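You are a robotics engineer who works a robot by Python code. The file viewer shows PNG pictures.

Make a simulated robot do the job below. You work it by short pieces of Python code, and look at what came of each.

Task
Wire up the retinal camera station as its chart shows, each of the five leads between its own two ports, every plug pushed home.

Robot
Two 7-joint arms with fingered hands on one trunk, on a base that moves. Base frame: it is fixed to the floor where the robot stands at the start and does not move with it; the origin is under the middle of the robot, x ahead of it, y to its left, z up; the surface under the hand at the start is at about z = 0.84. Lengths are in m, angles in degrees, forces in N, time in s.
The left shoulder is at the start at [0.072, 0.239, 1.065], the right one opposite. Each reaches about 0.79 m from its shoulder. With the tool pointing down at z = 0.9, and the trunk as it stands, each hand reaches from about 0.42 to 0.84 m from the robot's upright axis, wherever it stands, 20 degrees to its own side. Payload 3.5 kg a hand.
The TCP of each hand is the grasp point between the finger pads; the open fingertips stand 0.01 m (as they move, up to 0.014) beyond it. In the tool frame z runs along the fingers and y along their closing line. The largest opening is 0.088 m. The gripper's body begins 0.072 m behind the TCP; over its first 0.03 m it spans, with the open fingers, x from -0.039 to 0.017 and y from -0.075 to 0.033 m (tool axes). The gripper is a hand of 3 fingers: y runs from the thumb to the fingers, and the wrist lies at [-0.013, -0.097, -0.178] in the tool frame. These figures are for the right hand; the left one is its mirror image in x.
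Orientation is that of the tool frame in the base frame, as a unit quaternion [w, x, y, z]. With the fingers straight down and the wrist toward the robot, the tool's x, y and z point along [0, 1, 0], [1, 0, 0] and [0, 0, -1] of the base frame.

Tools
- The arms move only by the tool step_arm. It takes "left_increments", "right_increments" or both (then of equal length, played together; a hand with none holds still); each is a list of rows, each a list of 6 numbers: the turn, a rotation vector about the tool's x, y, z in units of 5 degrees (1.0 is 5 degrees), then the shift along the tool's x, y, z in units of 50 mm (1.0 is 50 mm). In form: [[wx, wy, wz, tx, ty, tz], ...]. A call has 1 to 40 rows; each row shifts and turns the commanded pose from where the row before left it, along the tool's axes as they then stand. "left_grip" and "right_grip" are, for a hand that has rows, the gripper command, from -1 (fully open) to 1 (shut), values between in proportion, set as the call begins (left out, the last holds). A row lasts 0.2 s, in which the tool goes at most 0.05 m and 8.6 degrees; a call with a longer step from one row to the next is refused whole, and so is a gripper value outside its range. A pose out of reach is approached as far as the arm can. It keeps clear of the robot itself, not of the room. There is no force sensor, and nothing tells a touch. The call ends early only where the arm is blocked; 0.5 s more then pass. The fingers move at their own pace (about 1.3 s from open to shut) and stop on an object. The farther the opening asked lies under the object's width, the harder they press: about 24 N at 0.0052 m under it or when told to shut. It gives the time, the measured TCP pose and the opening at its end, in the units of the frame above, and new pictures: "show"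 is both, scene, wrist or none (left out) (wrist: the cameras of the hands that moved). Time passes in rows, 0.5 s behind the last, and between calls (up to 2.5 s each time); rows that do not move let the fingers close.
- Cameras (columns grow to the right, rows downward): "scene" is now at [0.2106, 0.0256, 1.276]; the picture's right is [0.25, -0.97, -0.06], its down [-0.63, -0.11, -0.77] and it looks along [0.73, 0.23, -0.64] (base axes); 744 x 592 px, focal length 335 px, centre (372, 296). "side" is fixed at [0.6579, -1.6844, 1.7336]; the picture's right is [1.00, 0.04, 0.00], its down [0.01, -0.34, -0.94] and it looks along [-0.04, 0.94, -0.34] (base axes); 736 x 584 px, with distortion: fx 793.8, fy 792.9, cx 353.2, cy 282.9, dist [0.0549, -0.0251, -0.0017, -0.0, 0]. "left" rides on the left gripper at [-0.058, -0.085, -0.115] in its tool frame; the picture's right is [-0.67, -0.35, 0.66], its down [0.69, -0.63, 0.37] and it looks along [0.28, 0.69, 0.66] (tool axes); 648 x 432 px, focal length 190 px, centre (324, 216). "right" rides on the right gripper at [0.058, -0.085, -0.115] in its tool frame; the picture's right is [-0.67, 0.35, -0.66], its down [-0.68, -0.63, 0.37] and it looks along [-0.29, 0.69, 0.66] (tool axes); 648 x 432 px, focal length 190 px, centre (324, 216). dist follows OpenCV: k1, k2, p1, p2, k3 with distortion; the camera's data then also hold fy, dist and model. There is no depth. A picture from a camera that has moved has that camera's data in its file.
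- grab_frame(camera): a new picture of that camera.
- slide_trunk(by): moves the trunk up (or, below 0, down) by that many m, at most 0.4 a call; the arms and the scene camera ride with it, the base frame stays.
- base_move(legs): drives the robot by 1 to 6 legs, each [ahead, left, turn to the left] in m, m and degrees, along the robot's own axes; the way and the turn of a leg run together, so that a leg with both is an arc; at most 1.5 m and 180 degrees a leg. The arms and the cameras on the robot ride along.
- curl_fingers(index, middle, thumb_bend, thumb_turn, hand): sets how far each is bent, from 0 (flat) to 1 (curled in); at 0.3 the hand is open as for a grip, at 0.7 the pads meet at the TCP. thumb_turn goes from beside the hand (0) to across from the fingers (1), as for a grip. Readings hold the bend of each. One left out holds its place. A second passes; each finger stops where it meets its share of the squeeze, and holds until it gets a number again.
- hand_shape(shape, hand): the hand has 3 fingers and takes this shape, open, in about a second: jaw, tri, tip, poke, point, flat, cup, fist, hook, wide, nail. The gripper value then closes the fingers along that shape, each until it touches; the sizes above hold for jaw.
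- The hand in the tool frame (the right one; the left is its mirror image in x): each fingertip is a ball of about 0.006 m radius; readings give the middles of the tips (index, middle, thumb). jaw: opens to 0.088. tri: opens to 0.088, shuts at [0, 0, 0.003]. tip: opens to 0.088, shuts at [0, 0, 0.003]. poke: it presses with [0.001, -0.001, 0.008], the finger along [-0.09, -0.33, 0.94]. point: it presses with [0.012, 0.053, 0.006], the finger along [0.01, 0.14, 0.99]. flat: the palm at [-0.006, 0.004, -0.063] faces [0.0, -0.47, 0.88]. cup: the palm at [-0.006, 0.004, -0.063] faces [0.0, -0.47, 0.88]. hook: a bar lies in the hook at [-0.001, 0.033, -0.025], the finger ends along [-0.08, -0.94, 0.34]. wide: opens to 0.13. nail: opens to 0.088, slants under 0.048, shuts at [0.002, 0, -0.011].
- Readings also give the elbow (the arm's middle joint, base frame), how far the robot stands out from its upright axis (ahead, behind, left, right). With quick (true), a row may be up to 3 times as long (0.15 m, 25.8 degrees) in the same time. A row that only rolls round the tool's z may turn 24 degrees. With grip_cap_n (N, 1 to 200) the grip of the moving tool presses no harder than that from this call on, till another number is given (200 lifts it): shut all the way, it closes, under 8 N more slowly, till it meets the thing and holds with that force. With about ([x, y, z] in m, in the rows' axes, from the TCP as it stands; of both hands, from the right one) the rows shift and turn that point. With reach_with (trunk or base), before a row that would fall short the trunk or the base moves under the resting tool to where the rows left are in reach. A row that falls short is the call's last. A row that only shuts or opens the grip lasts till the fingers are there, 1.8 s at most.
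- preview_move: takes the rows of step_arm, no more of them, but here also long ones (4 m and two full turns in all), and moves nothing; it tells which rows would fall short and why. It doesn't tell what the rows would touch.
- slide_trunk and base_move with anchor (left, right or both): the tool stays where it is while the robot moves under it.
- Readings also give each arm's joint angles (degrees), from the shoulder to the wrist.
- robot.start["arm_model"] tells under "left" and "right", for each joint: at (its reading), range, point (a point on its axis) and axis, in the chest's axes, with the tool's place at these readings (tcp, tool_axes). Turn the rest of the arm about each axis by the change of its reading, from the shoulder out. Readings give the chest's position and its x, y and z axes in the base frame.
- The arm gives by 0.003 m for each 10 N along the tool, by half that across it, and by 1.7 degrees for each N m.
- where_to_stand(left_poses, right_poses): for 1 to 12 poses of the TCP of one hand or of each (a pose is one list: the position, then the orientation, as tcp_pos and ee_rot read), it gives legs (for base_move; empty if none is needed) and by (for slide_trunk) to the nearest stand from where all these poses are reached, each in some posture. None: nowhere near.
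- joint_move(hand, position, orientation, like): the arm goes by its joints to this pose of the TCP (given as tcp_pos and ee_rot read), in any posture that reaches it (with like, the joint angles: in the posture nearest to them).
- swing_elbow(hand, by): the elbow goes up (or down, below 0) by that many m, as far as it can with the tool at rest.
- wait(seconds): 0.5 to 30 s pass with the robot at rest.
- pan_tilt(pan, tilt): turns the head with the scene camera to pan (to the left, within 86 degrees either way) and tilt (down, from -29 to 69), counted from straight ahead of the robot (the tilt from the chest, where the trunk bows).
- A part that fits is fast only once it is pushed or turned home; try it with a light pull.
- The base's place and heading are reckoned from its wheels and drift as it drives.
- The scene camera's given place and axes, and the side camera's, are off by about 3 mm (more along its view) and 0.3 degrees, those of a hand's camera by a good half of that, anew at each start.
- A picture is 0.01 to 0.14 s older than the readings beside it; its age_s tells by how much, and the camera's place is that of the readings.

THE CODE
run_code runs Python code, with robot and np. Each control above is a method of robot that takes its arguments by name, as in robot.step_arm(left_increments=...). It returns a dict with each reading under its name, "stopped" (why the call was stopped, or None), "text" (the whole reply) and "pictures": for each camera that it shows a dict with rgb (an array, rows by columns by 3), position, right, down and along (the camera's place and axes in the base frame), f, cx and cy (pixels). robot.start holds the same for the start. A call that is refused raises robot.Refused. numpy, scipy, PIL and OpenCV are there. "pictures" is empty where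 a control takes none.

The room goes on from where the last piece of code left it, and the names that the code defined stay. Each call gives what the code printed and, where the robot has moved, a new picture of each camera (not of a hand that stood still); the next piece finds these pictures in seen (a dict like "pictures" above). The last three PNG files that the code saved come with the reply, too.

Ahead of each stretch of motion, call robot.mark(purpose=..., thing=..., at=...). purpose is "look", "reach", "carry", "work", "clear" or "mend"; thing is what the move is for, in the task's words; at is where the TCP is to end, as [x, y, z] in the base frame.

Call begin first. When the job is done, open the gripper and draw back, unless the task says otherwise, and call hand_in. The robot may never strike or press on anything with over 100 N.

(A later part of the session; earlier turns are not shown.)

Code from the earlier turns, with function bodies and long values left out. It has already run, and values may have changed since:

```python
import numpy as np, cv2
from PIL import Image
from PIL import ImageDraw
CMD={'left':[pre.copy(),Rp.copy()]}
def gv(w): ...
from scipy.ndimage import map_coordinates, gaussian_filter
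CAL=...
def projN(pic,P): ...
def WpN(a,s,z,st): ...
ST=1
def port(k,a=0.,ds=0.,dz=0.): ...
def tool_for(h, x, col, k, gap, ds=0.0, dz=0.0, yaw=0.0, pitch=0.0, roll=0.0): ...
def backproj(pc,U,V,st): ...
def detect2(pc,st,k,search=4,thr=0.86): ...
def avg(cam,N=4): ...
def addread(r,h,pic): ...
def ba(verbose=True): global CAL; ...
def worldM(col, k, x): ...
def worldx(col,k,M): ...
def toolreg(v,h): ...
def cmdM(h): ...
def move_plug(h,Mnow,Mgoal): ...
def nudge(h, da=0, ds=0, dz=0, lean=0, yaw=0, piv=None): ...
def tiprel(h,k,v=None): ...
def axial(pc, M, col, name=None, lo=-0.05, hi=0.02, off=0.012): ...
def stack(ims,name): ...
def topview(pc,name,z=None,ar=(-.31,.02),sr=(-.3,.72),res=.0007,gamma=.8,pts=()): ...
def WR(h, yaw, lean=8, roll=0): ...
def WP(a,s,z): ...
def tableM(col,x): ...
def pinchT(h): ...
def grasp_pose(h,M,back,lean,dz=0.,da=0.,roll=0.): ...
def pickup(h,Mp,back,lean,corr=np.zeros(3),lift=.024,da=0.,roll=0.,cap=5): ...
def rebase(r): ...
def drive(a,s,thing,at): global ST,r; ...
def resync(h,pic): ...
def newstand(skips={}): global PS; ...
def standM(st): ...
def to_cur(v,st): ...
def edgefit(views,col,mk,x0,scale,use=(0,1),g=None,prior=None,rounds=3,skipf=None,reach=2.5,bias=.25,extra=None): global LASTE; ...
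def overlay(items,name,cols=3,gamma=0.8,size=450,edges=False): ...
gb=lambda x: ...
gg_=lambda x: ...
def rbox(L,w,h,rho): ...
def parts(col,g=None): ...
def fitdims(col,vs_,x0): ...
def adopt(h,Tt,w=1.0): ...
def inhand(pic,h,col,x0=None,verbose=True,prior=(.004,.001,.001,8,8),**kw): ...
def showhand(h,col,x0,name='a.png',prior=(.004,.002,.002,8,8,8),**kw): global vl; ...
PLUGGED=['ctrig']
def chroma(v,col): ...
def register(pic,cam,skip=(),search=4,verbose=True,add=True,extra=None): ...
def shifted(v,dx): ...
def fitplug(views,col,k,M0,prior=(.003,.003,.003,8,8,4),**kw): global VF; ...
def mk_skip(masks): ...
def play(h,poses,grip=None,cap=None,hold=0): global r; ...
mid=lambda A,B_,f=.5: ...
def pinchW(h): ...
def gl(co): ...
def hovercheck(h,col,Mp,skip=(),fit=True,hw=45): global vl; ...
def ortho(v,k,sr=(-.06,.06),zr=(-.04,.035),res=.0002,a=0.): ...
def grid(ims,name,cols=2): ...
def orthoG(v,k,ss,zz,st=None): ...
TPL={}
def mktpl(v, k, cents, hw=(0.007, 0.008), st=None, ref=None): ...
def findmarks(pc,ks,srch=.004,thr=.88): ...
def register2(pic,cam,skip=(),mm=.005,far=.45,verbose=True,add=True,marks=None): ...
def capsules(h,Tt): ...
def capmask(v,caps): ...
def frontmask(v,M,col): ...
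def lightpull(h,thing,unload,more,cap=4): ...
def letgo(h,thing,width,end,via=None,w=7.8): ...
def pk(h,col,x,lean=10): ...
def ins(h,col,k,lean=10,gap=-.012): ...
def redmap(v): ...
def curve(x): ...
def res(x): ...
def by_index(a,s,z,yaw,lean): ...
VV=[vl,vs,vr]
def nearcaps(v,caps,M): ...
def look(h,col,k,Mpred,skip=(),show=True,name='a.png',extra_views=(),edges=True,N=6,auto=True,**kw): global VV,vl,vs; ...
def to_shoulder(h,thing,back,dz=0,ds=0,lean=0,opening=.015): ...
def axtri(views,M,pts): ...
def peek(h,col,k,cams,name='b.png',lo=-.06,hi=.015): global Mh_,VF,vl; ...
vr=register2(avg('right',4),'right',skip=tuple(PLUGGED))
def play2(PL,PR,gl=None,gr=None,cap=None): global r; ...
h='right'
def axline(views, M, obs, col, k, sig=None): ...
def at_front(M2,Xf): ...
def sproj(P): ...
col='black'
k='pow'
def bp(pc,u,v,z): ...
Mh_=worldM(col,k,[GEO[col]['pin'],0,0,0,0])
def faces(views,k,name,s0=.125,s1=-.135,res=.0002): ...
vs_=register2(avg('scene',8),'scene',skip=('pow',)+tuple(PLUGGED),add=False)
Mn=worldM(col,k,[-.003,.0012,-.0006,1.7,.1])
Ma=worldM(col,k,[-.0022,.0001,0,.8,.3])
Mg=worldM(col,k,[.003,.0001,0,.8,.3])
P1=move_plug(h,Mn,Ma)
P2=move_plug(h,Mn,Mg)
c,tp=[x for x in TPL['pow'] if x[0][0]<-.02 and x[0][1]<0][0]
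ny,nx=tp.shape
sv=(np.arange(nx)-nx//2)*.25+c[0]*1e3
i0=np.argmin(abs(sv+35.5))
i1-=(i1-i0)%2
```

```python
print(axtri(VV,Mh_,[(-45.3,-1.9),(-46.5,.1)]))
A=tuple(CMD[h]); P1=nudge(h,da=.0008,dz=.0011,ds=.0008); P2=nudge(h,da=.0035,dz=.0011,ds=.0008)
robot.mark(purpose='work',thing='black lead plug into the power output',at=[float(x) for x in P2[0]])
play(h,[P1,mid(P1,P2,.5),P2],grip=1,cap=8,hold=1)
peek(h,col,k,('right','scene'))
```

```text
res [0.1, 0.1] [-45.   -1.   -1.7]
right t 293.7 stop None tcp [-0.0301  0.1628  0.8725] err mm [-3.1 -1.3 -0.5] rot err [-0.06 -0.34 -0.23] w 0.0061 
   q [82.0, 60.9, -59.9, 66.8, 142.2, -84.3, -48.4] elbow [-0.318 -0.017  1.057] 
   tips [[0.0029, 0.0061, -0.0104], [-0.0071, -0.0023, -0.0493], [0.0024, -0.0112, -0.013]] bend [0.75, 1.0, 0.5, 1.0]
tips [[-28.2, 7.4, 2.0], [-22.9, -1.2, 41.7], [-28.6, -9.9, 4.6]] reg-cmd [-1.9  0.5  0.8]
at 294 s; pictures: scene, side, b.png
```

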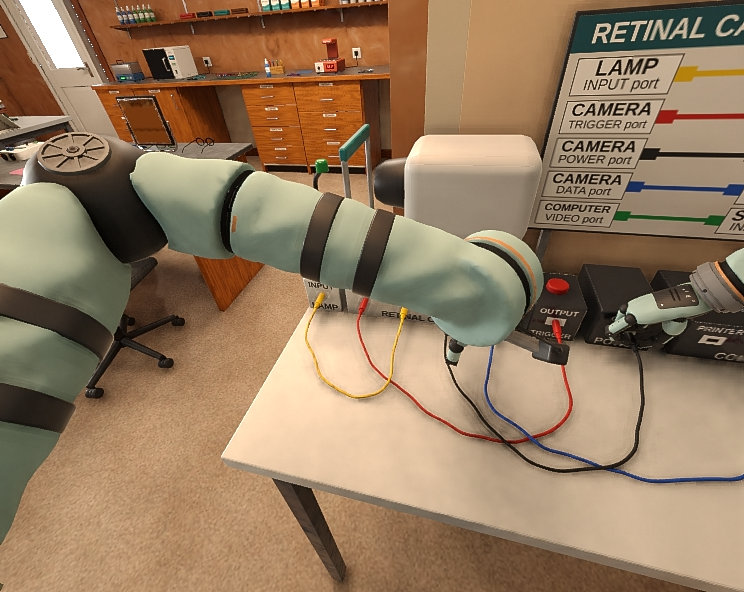

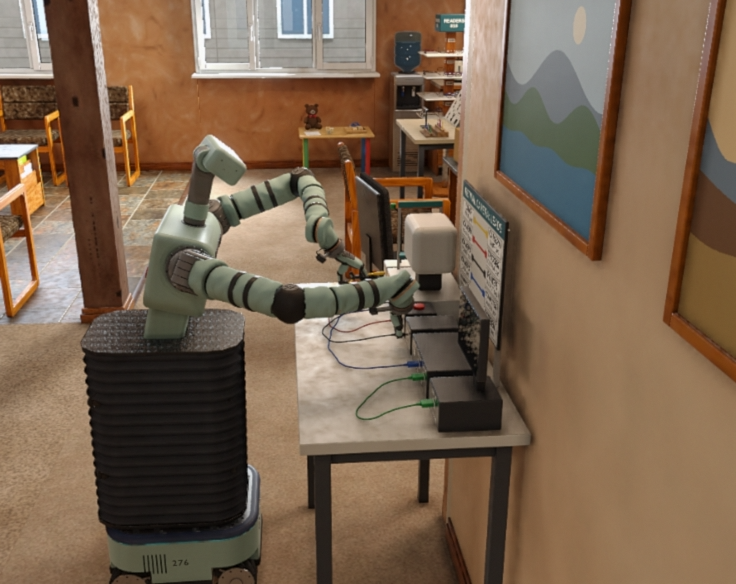

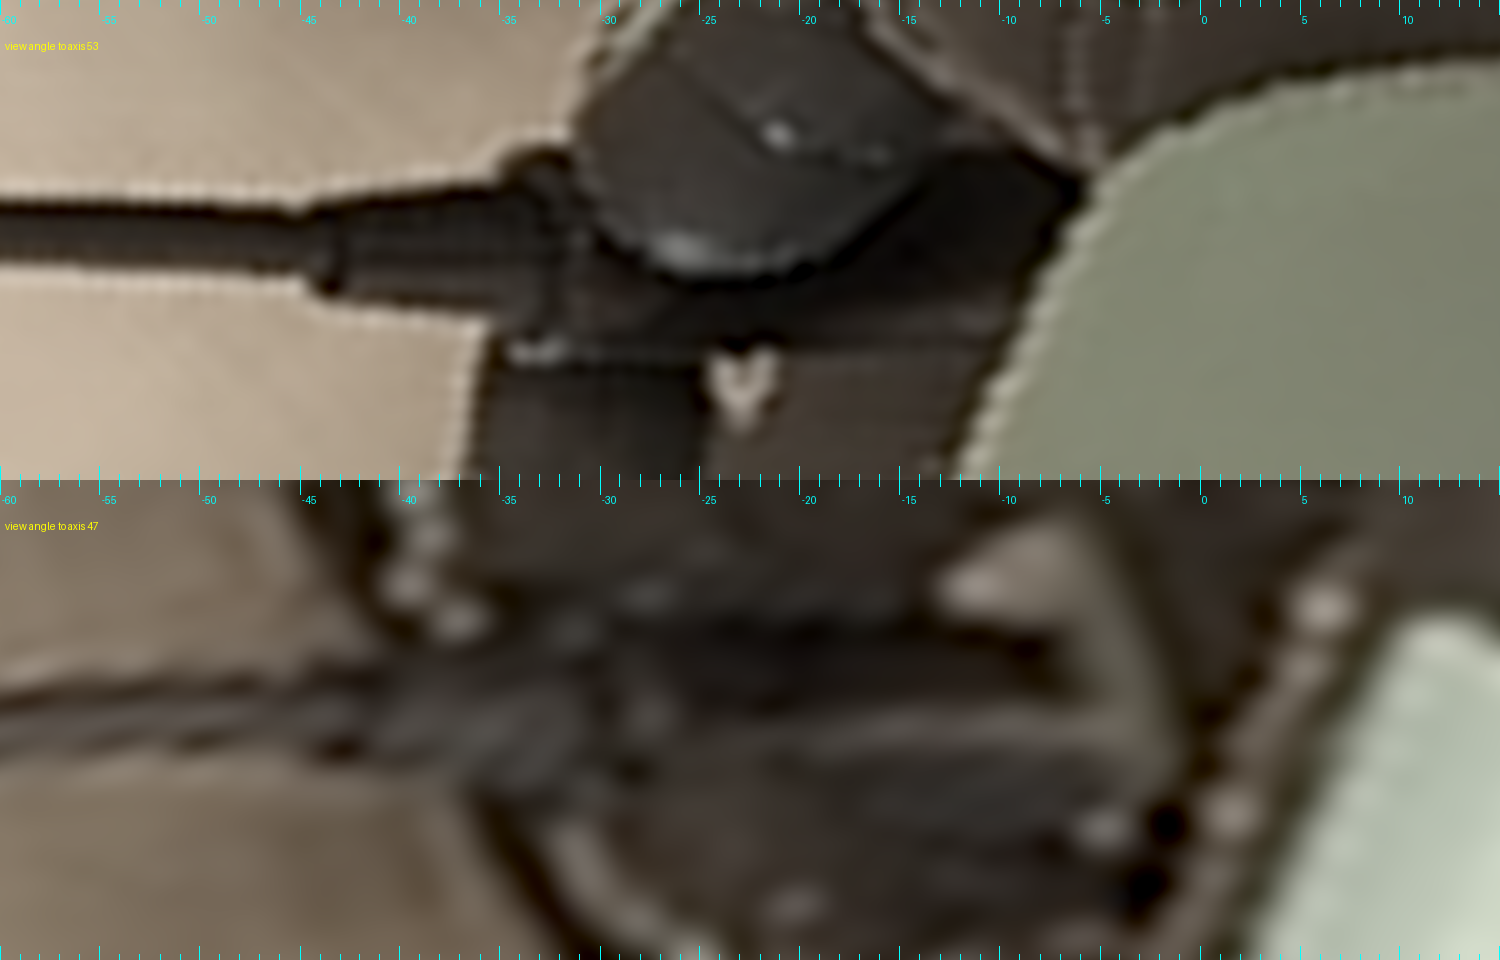

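```python
print(axtri(VF,Mh_,[(-44,.6),(-43.5,-.4)]))
A=tuple(CMD[h]); Bk=nudge(h,da=-.0138,dz=-.0048,ds=.0003)
robot.mark(purpose='work',thing='black lead plug in the power output',at=[float(x) for x in Bk[0]])
play(h,[(A[0]+f*(Bk[0]-A[0]),A[1]) for f in (.05,.08,.12,.4,.8,1)],grip=gv(.0125),cap=12)
peek(h,col,k,('right','scene'))
```

```text
res [0.0, 0.0] [-44.2   0.1   0.9]
right t 295.9 stop None tcp [-0.0397  0.1656  0.8688] err mm [1.1 1.3 0.6] rot err [-0.06 -0.45 -0.23] w 0.0119 
   q [80.3, 63.2, -59.5, 71.6, 141.1, -82.0, -47.5] elbow [-0.325 -0.028  1.051] 
   tips [[0.0021, 0.0121, -0.0098], [-0.0062, -0.0026, -0.0399], [0.0021, -0.0127, -0.0112]] bend [0.73, 0.93, 0.5, 1.0]
tips [[-37.5, 14.6, -3.6], [-33.1, -0.3, 27.2], [-38.5, -10.2, -2.3]] reg-cmd [1.5 1.4 0.5]
at 296 s; pictures: scene, right, side, b.png
```

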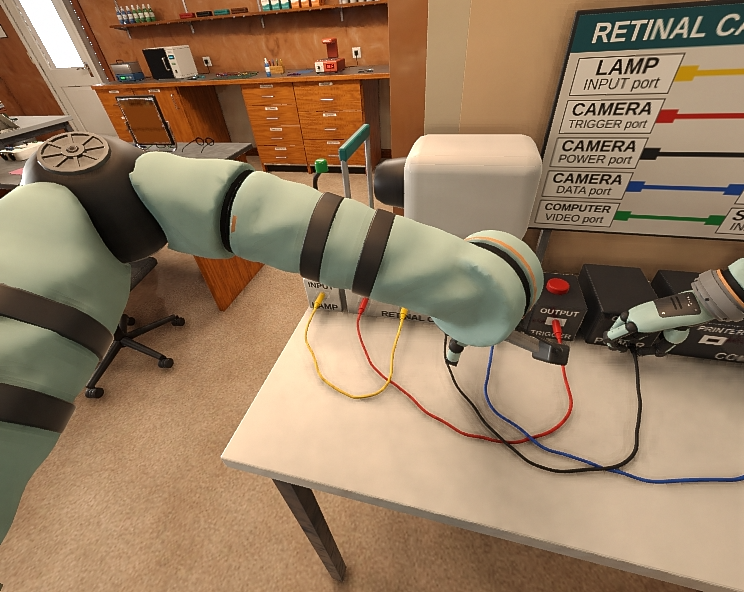

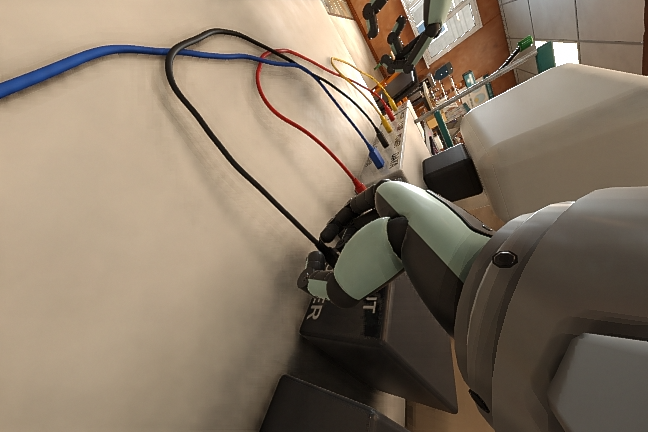

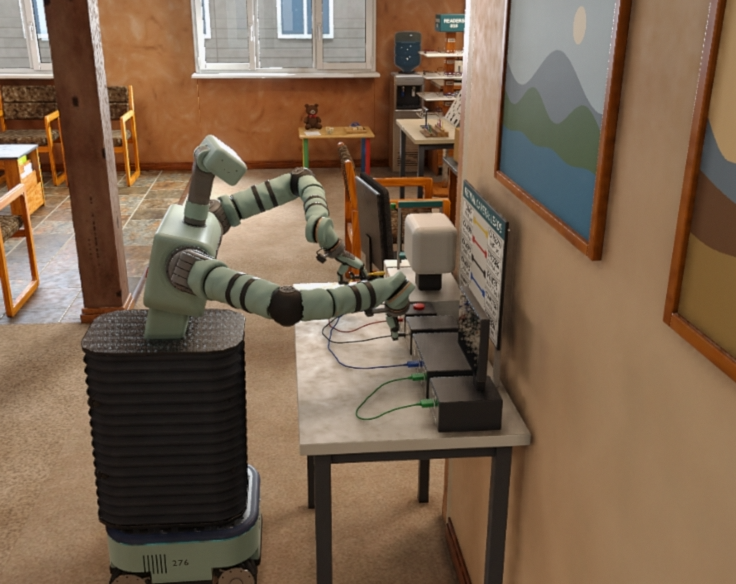

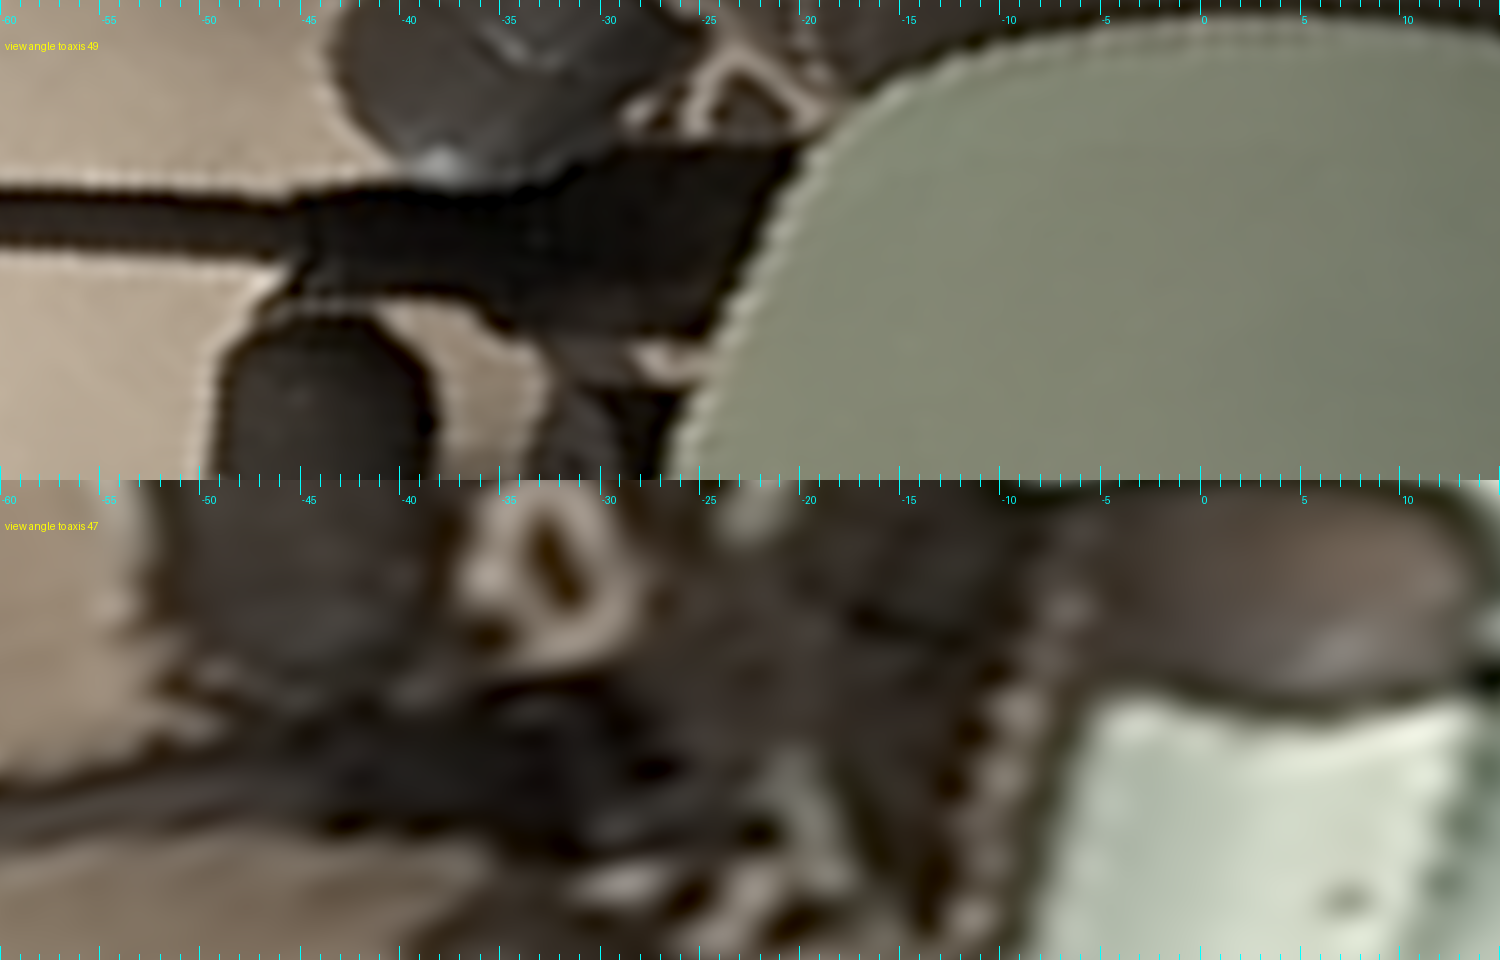

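```python
print(axtri(VF,Mh_,[(-45,0),(-45.5,3.0)]))
A=tuple(CMD[h]); U0=nudge(h,da=-.0005,dz=-.0007); U1=nudge(h,da=.0015,dz=.0016,ds=-.0014)
robot.mark(purpose='work',thing='black lead plug in the power output',at=[float(x) for x in U1[0]])
play(h,[U0,U0,U0,U0,U0,U0,mid(U0,U1,.5),U1],grip=gv(.003),cap=12)
peek(h,col,k,('right','scene'))
```

```text
res [0.5, 0.5] [-43.9   1.8  -2.5]
right t 298.6 stop None tcp [-0.0407  0.1639  0.8711] err mm [-1.4  1.   1.3] rot err [-0.06 -0.34 -0.23] w 0.0025 
   q [80.4, 63.3, -59.4, 71.6, 141.3, -82.3, -47.3] elbow [-0.329 -0.026  1.054] 
   tips [[0.0031, 0.0069, -0.0099], [-0.0069, -0.0039, -0.0427], [0.0029, -0.0094, -0.0113]] bend [0.75, 0.95, 0.5, 1.0]
tips [[-40.5, 8.2, -0.8], [-34.7, -2.8, 32.9], [-41.0, -8.1, 0.6]] reg-cmd [-1.8  1.6  1.7]
at 299 s; pictures: scene, right, side, b.png
```

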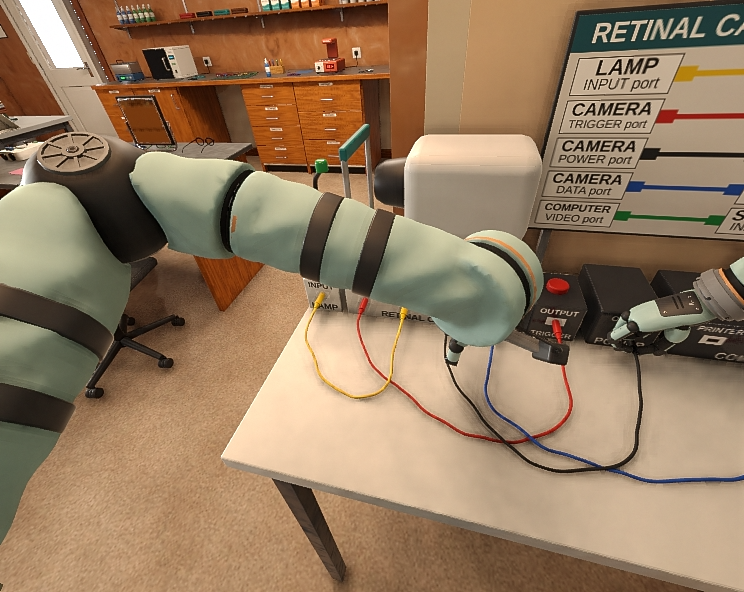

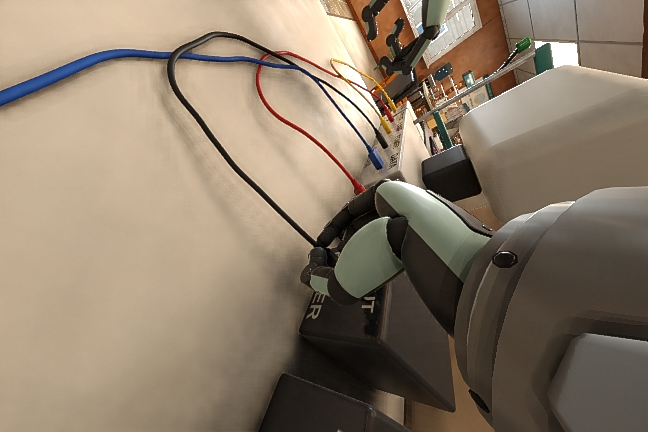

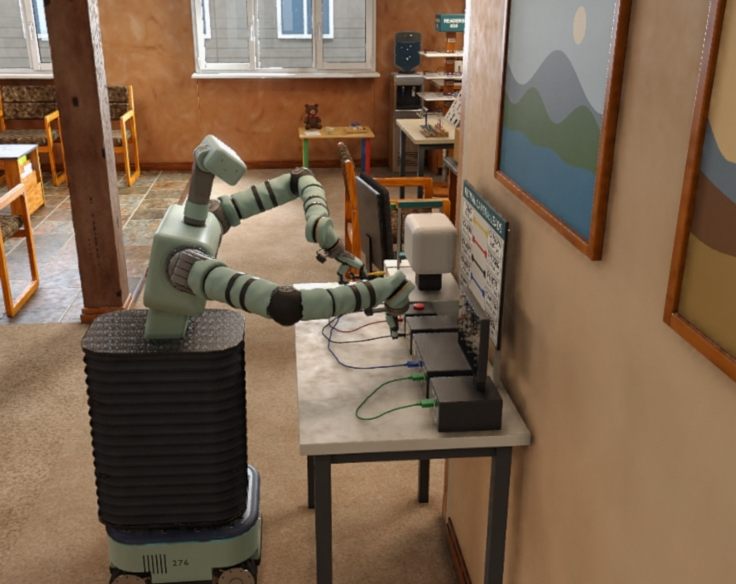

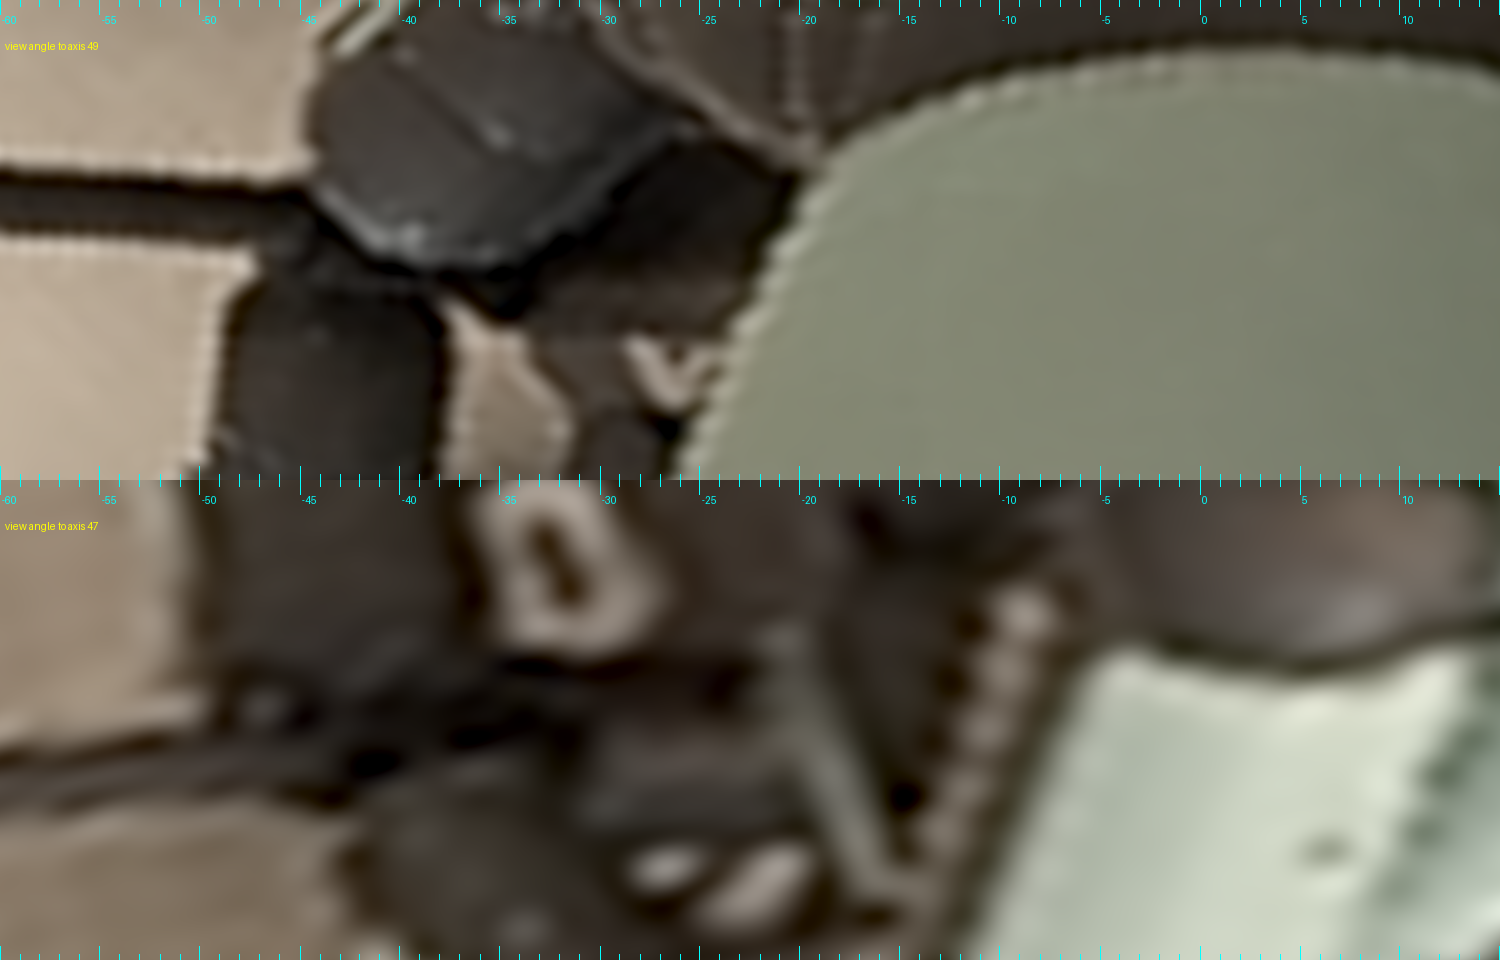

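```python
A=tuple(CMD[h]); U0=nudge(h,da=-.0005,dz=-.0036,ds=.0003)
robot.mark(purpose='mend',thing='black lead plug in the power output (pinch too high)',at=[float(x) for x in U0[0]])
play(h,[A,mid(A,U0,.4),U0],grip=gv(.008),cap=12)
peek(h,col,k,('right','scene'))
```

```text
right t 299.9 stop None tcp [-0.0409  0.164   0.8671] err mm [-1.1  0.7  0.9] rot err [-0.06 -0.34 -0.23] w 0.008 
   q [80.0, 63.2, -59.4, 71.6, 141.1, -82.0, -47.6] elbow [-0.328 -0.029  1.047] 
   tips [[0.0035, 0.0108, -0.01], [-0.0068, -0.0048, -0.0398], [0.0023, -0.0107, -0.0113]] bend [0.73, 0.93, 0.5, 1.0]
tips [[-39.8, 11.9, -5.1], [-33.5, -3.9, 25.7], [-39.5, -9.6, -3.7]] reg-cmd [-0.3  1.1  1. ]
at 300 s; pictures: scene, right, side, b.png
```

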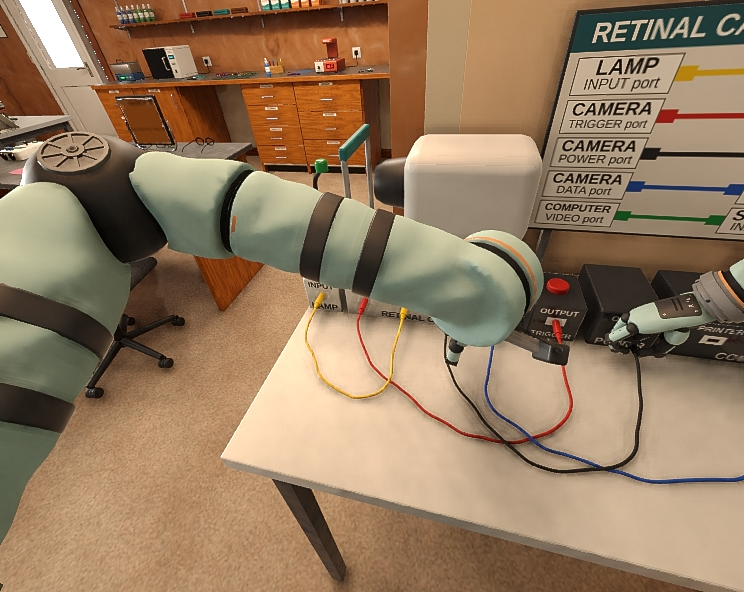

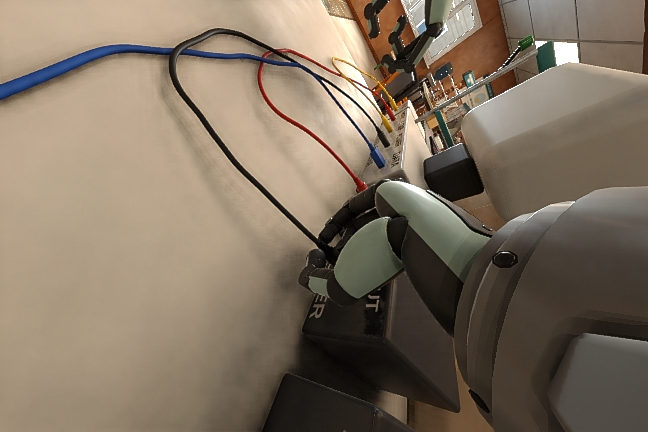

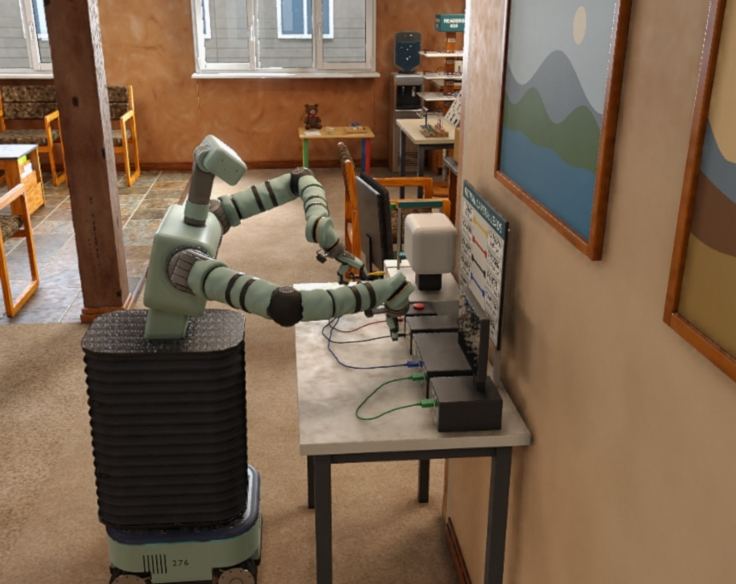

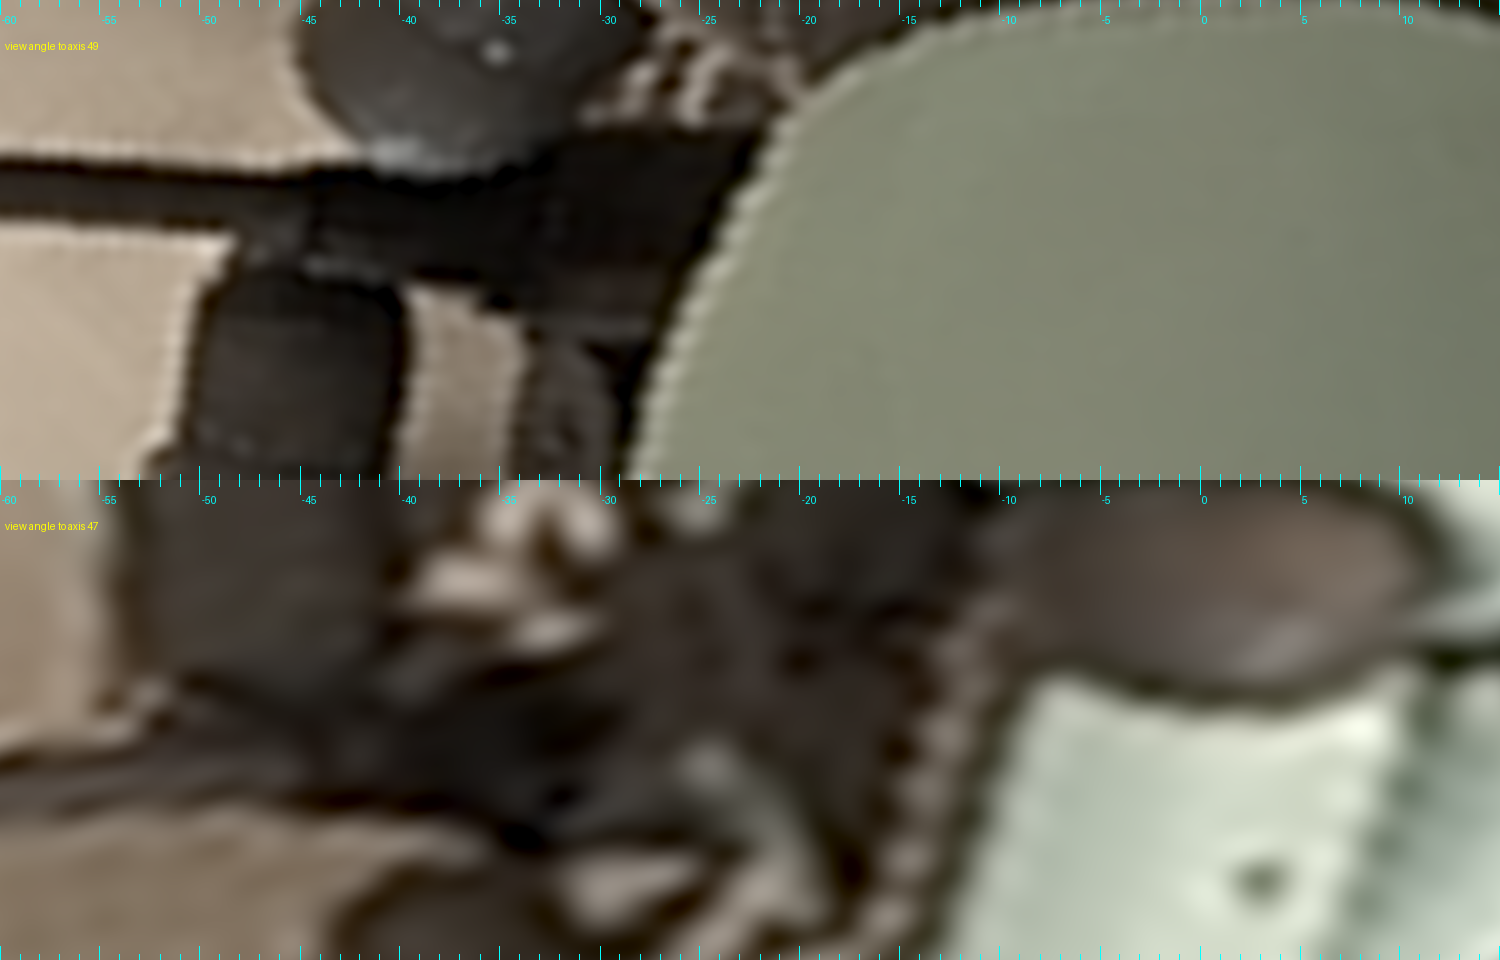

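```python
A=tuple(CMD[h]); U1=nudge(h,da=.0012,dz=.0022,ds=-.0004)
robot.mark(purpose='work',thing='black lead plug in the power output',at=[float(x) for x in U1[0]])
play(h,[A,A,A,A,A,mid(A,U1,.5),U1],grip=gv(.003),cap=12)
peek(h,col,k,('right','scene'))
```

```text
right t 302.2 stop None tcp [-0.0407  0.1639  0.8674] err mm [-2.1  1.  -1. ] rot err [-0.06 -0.34 -0.23] w 0.0042 
   q [80.1, 63.1, -59.4, 71.4, 141.1, -82.1, -47.7] elbow [-0.326 -0.027  1.053] 
   tips [[0.0031, 0.007, -0.0113], [-0.0069, -0.0018, -0.0486], [0.0015, -0.0062, -0.0125]] bend [0.75, 1.0, 0.51, 1.0]
tips [[-39.6, 8.0, -3.5], [-34.3, -1.1, 34.7], [-38.6, -5.3, -2.2]] reg-cmd [-1.5  1.3 -1. ]
at 302 s; pictures: scene, right, side, b.png
```

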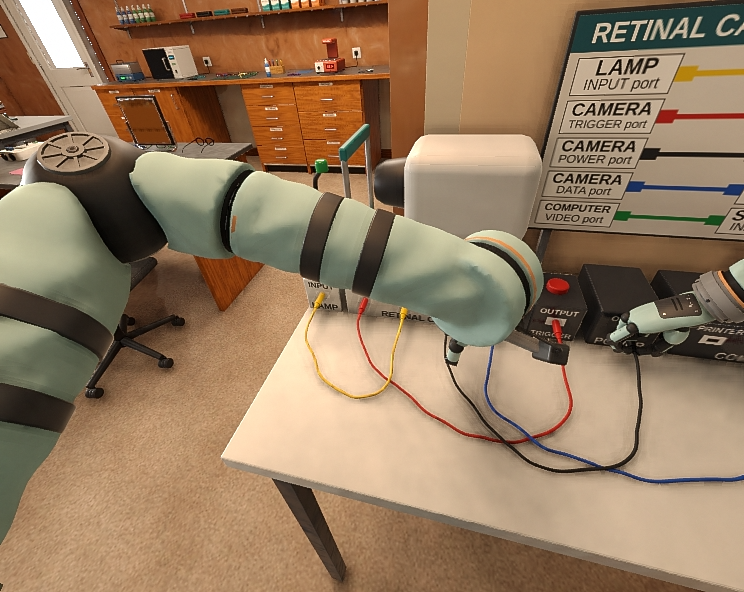

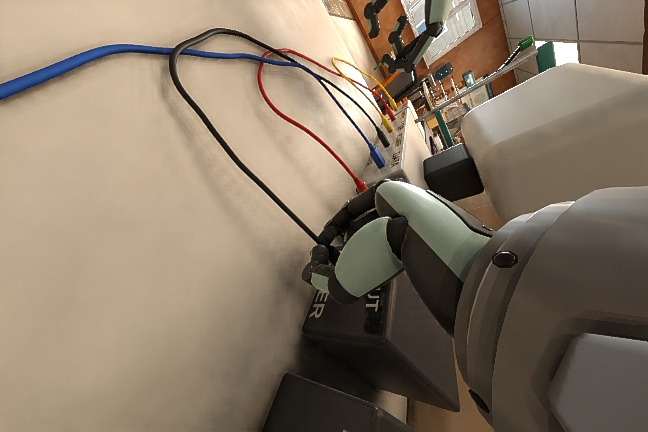

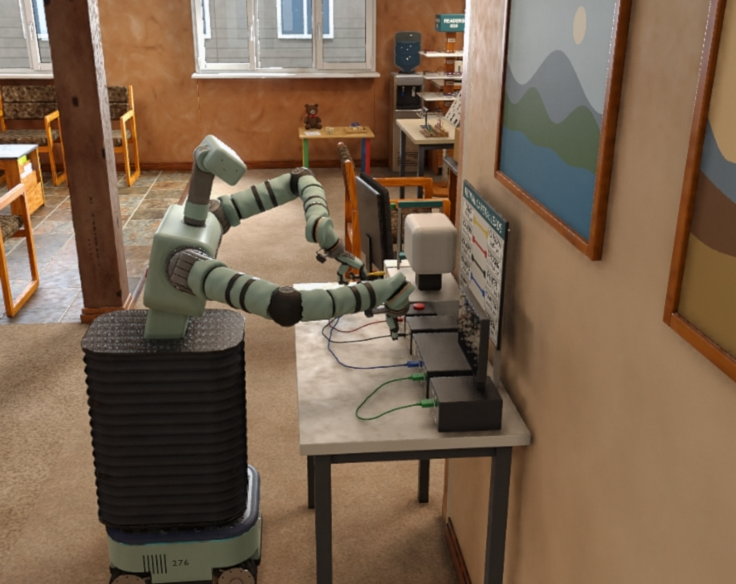

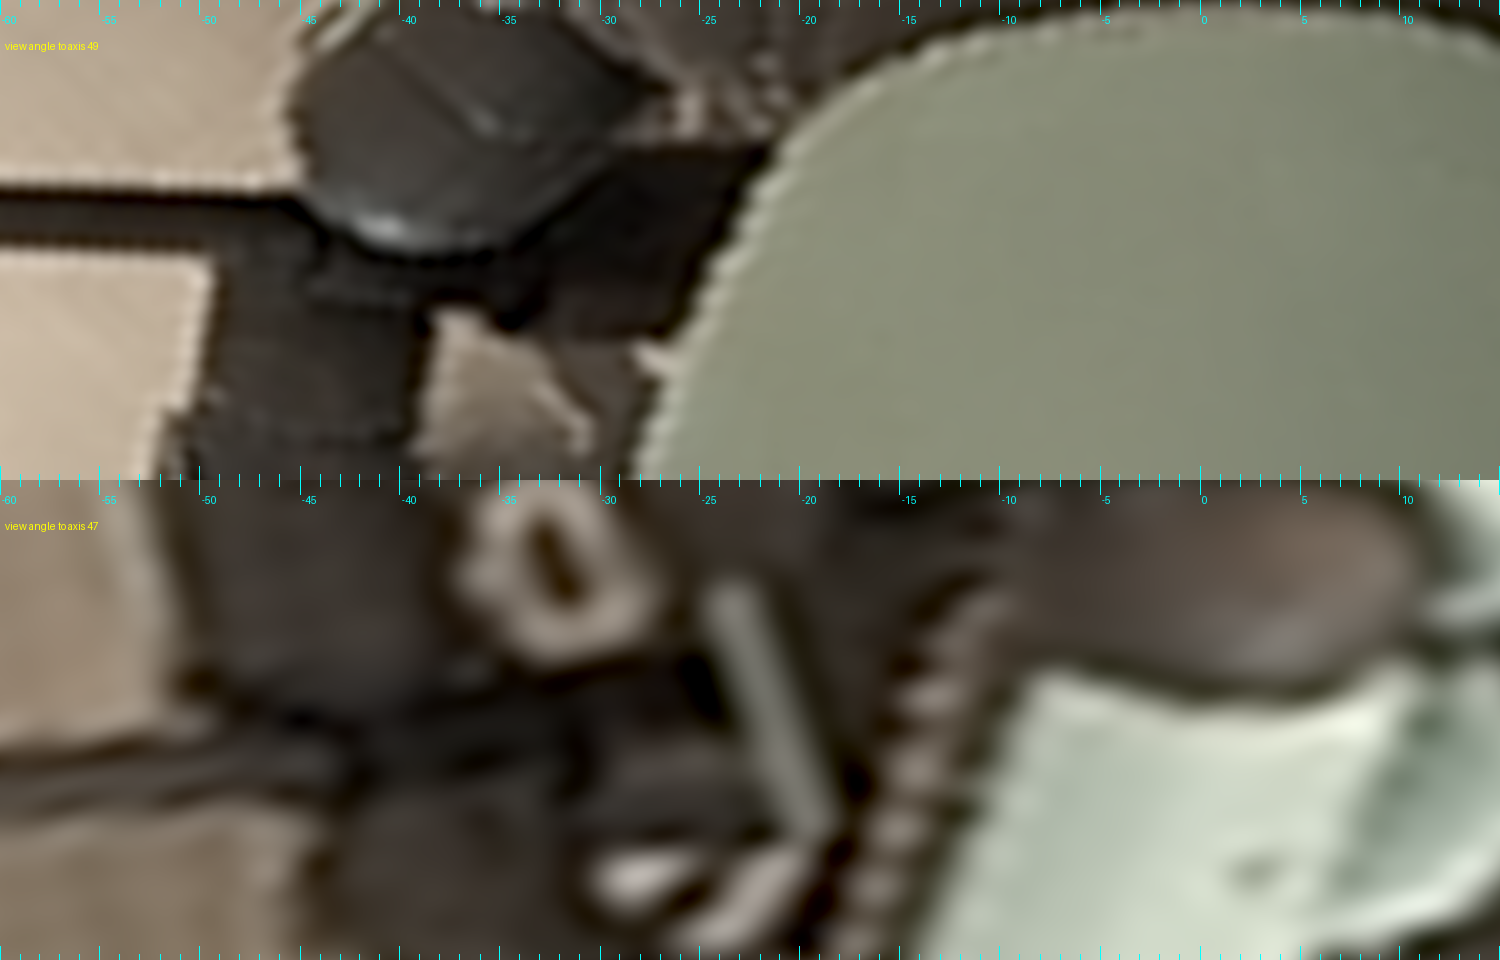

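```python
A=tuple(CMD[h]); P1=nudge(h,da=.001,dz=.0014,ds=-.0002); P2=nudge(h,da=.004,dz=.0016,ds=-.0002)
robot.mark(purpose='work',thing='black lead plug home in the power output',at=[float(x) for x in P2[0]])
play(h,[P1,mid(P1,P2,.5),P2])
peek(h,col,k,('right','scene'))
```

```text
right t 303.3 stop None tcp [-0.0374  0.1646  0.8699] err mm [-2.8  1.9 -0.1] rot err [-0.18 -0.34 -0.33] w 0.0038 
   q [80.7, 62.3, -59.3, 69.7, 141.5, -83.2, -47.9] elbow [-0.327 -0.023  1.052] 
   tips [[0.0031, 0.007, -0.0113], [-0.0072, -0.0021, -0.045], [0.004, -0.0077, -0.0126]] bend [0.75, 0.97, 0.51, 1.0]
tips [[-36.1, 8.3, -1.1], [-30.0, -1.0, 33.5], [-37.6, -6.4, 0.0]] reg-cmd [-1.9  1.9 -0.2]
at 303 s; pictures: scene, right, side, b.png
```

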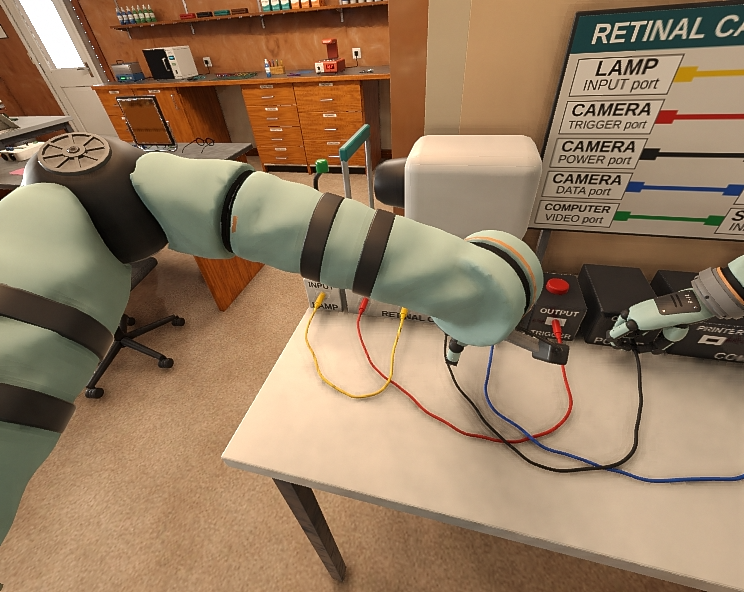

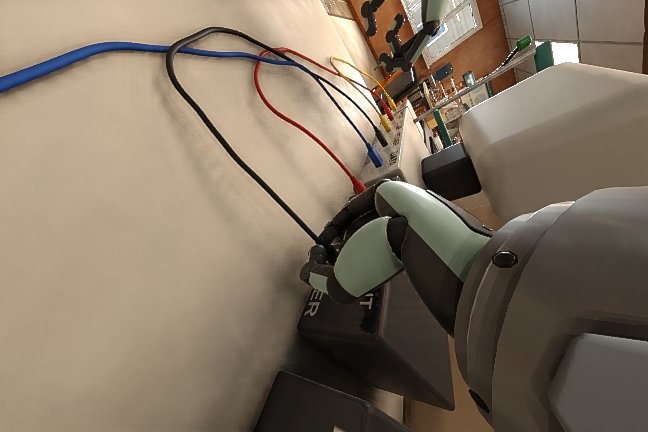

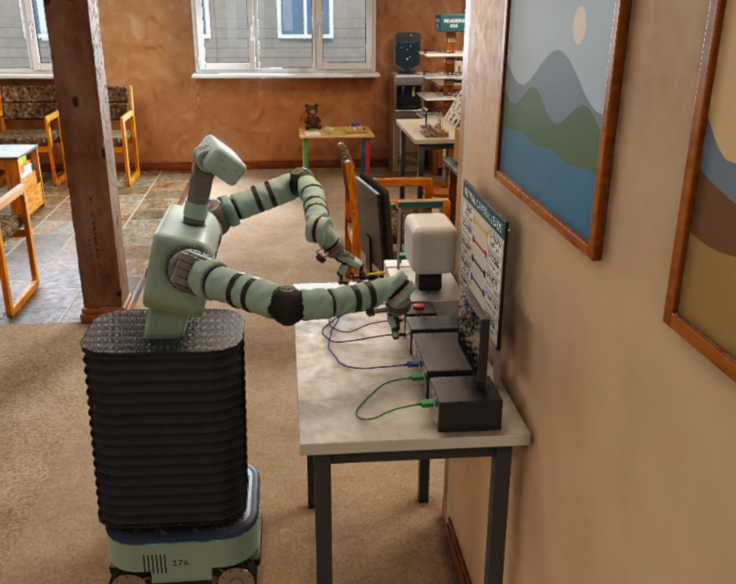

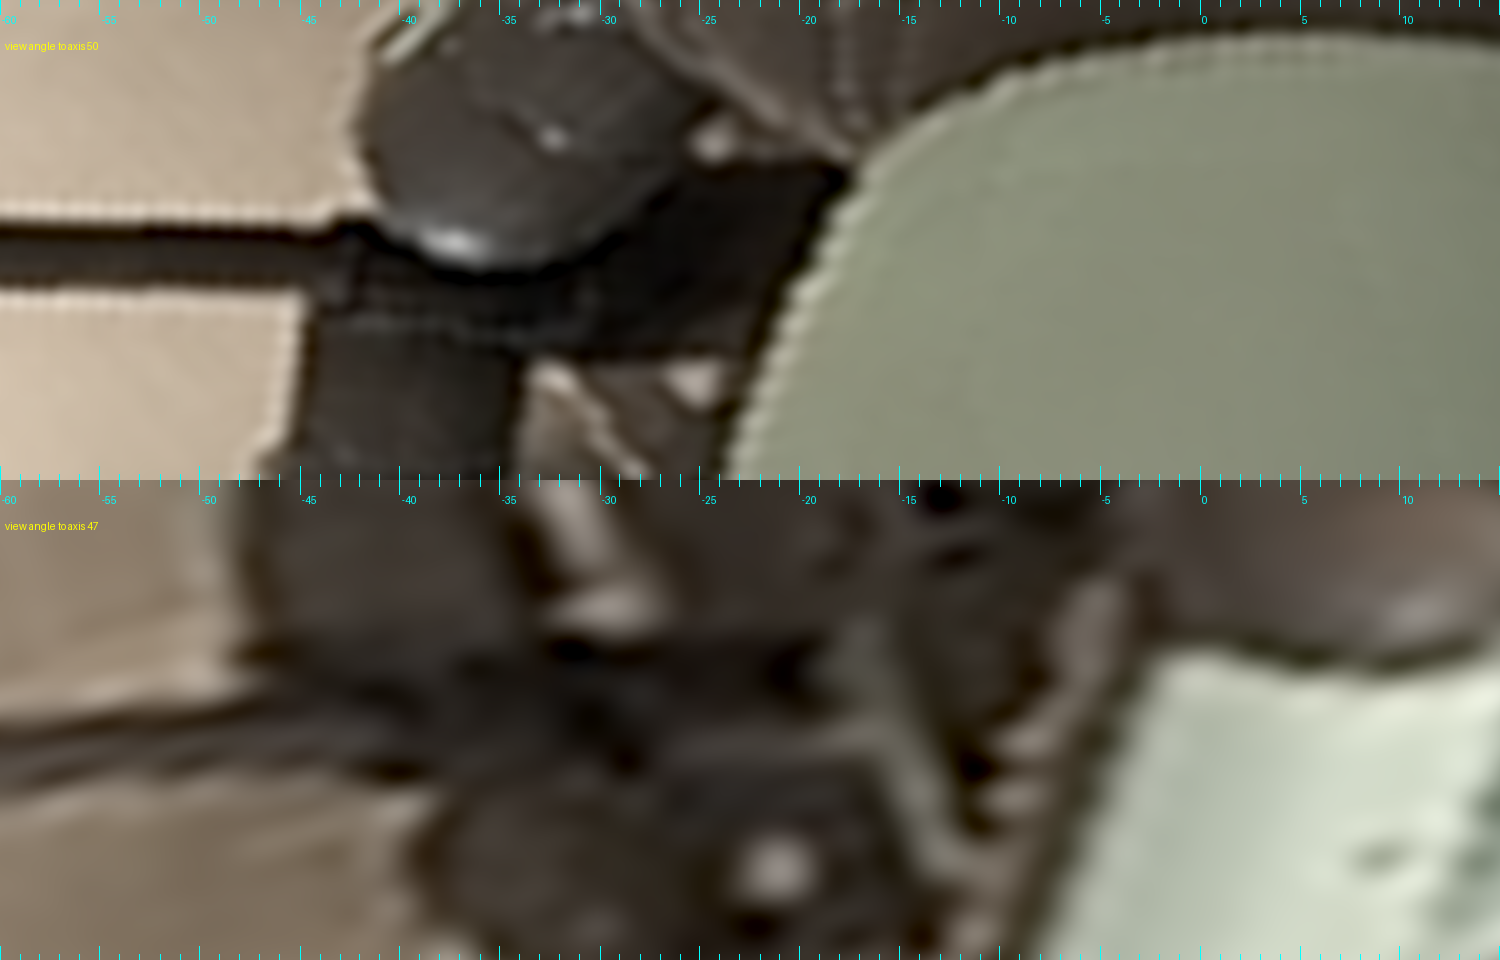

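```python
V0=VF
A=tuple(CMD[h]); P2=nudge(h,da=.008,dz=-.0001,ds=-.0007)
robot.mark(purpose='work',thing='black lead plug home in the power output',at=[float(x) for x in P2[0]])
play(h,[mid(A,P2,f) for f in (.25,.5,.75,1)],hold=1)
peek(h,col,k,('right','scene'))
```

```text
right t 304.8 stop None tcp [-0.0311  0.1636  0.871 ] err mm [-4.5  1.6  1.1] rot err [ 0.04 -0.45 -0.46] w 0.0035 
   q [81.3, 60.7, -59.3, 66.7, 141.7, -84.3, -48.8] elbow [-0.319 -0.017  1.05 ] 
   tips [[0.0031, 0.007, -0.0113], [-0.0076, -0.0017, -0.047], [0.004, -0.0077, -0.0126]] bend [0.75, 0.99, 0.51, 1.0]
tips [[-30.6, 7.4, -0.1], [-24.5, -1.4, 36.6], [-32.1, -7.2, 1.1]] reg-cmd [-4.5  1.7  1. ]
at 305 s; pictures: scene, right, side, b.png
```

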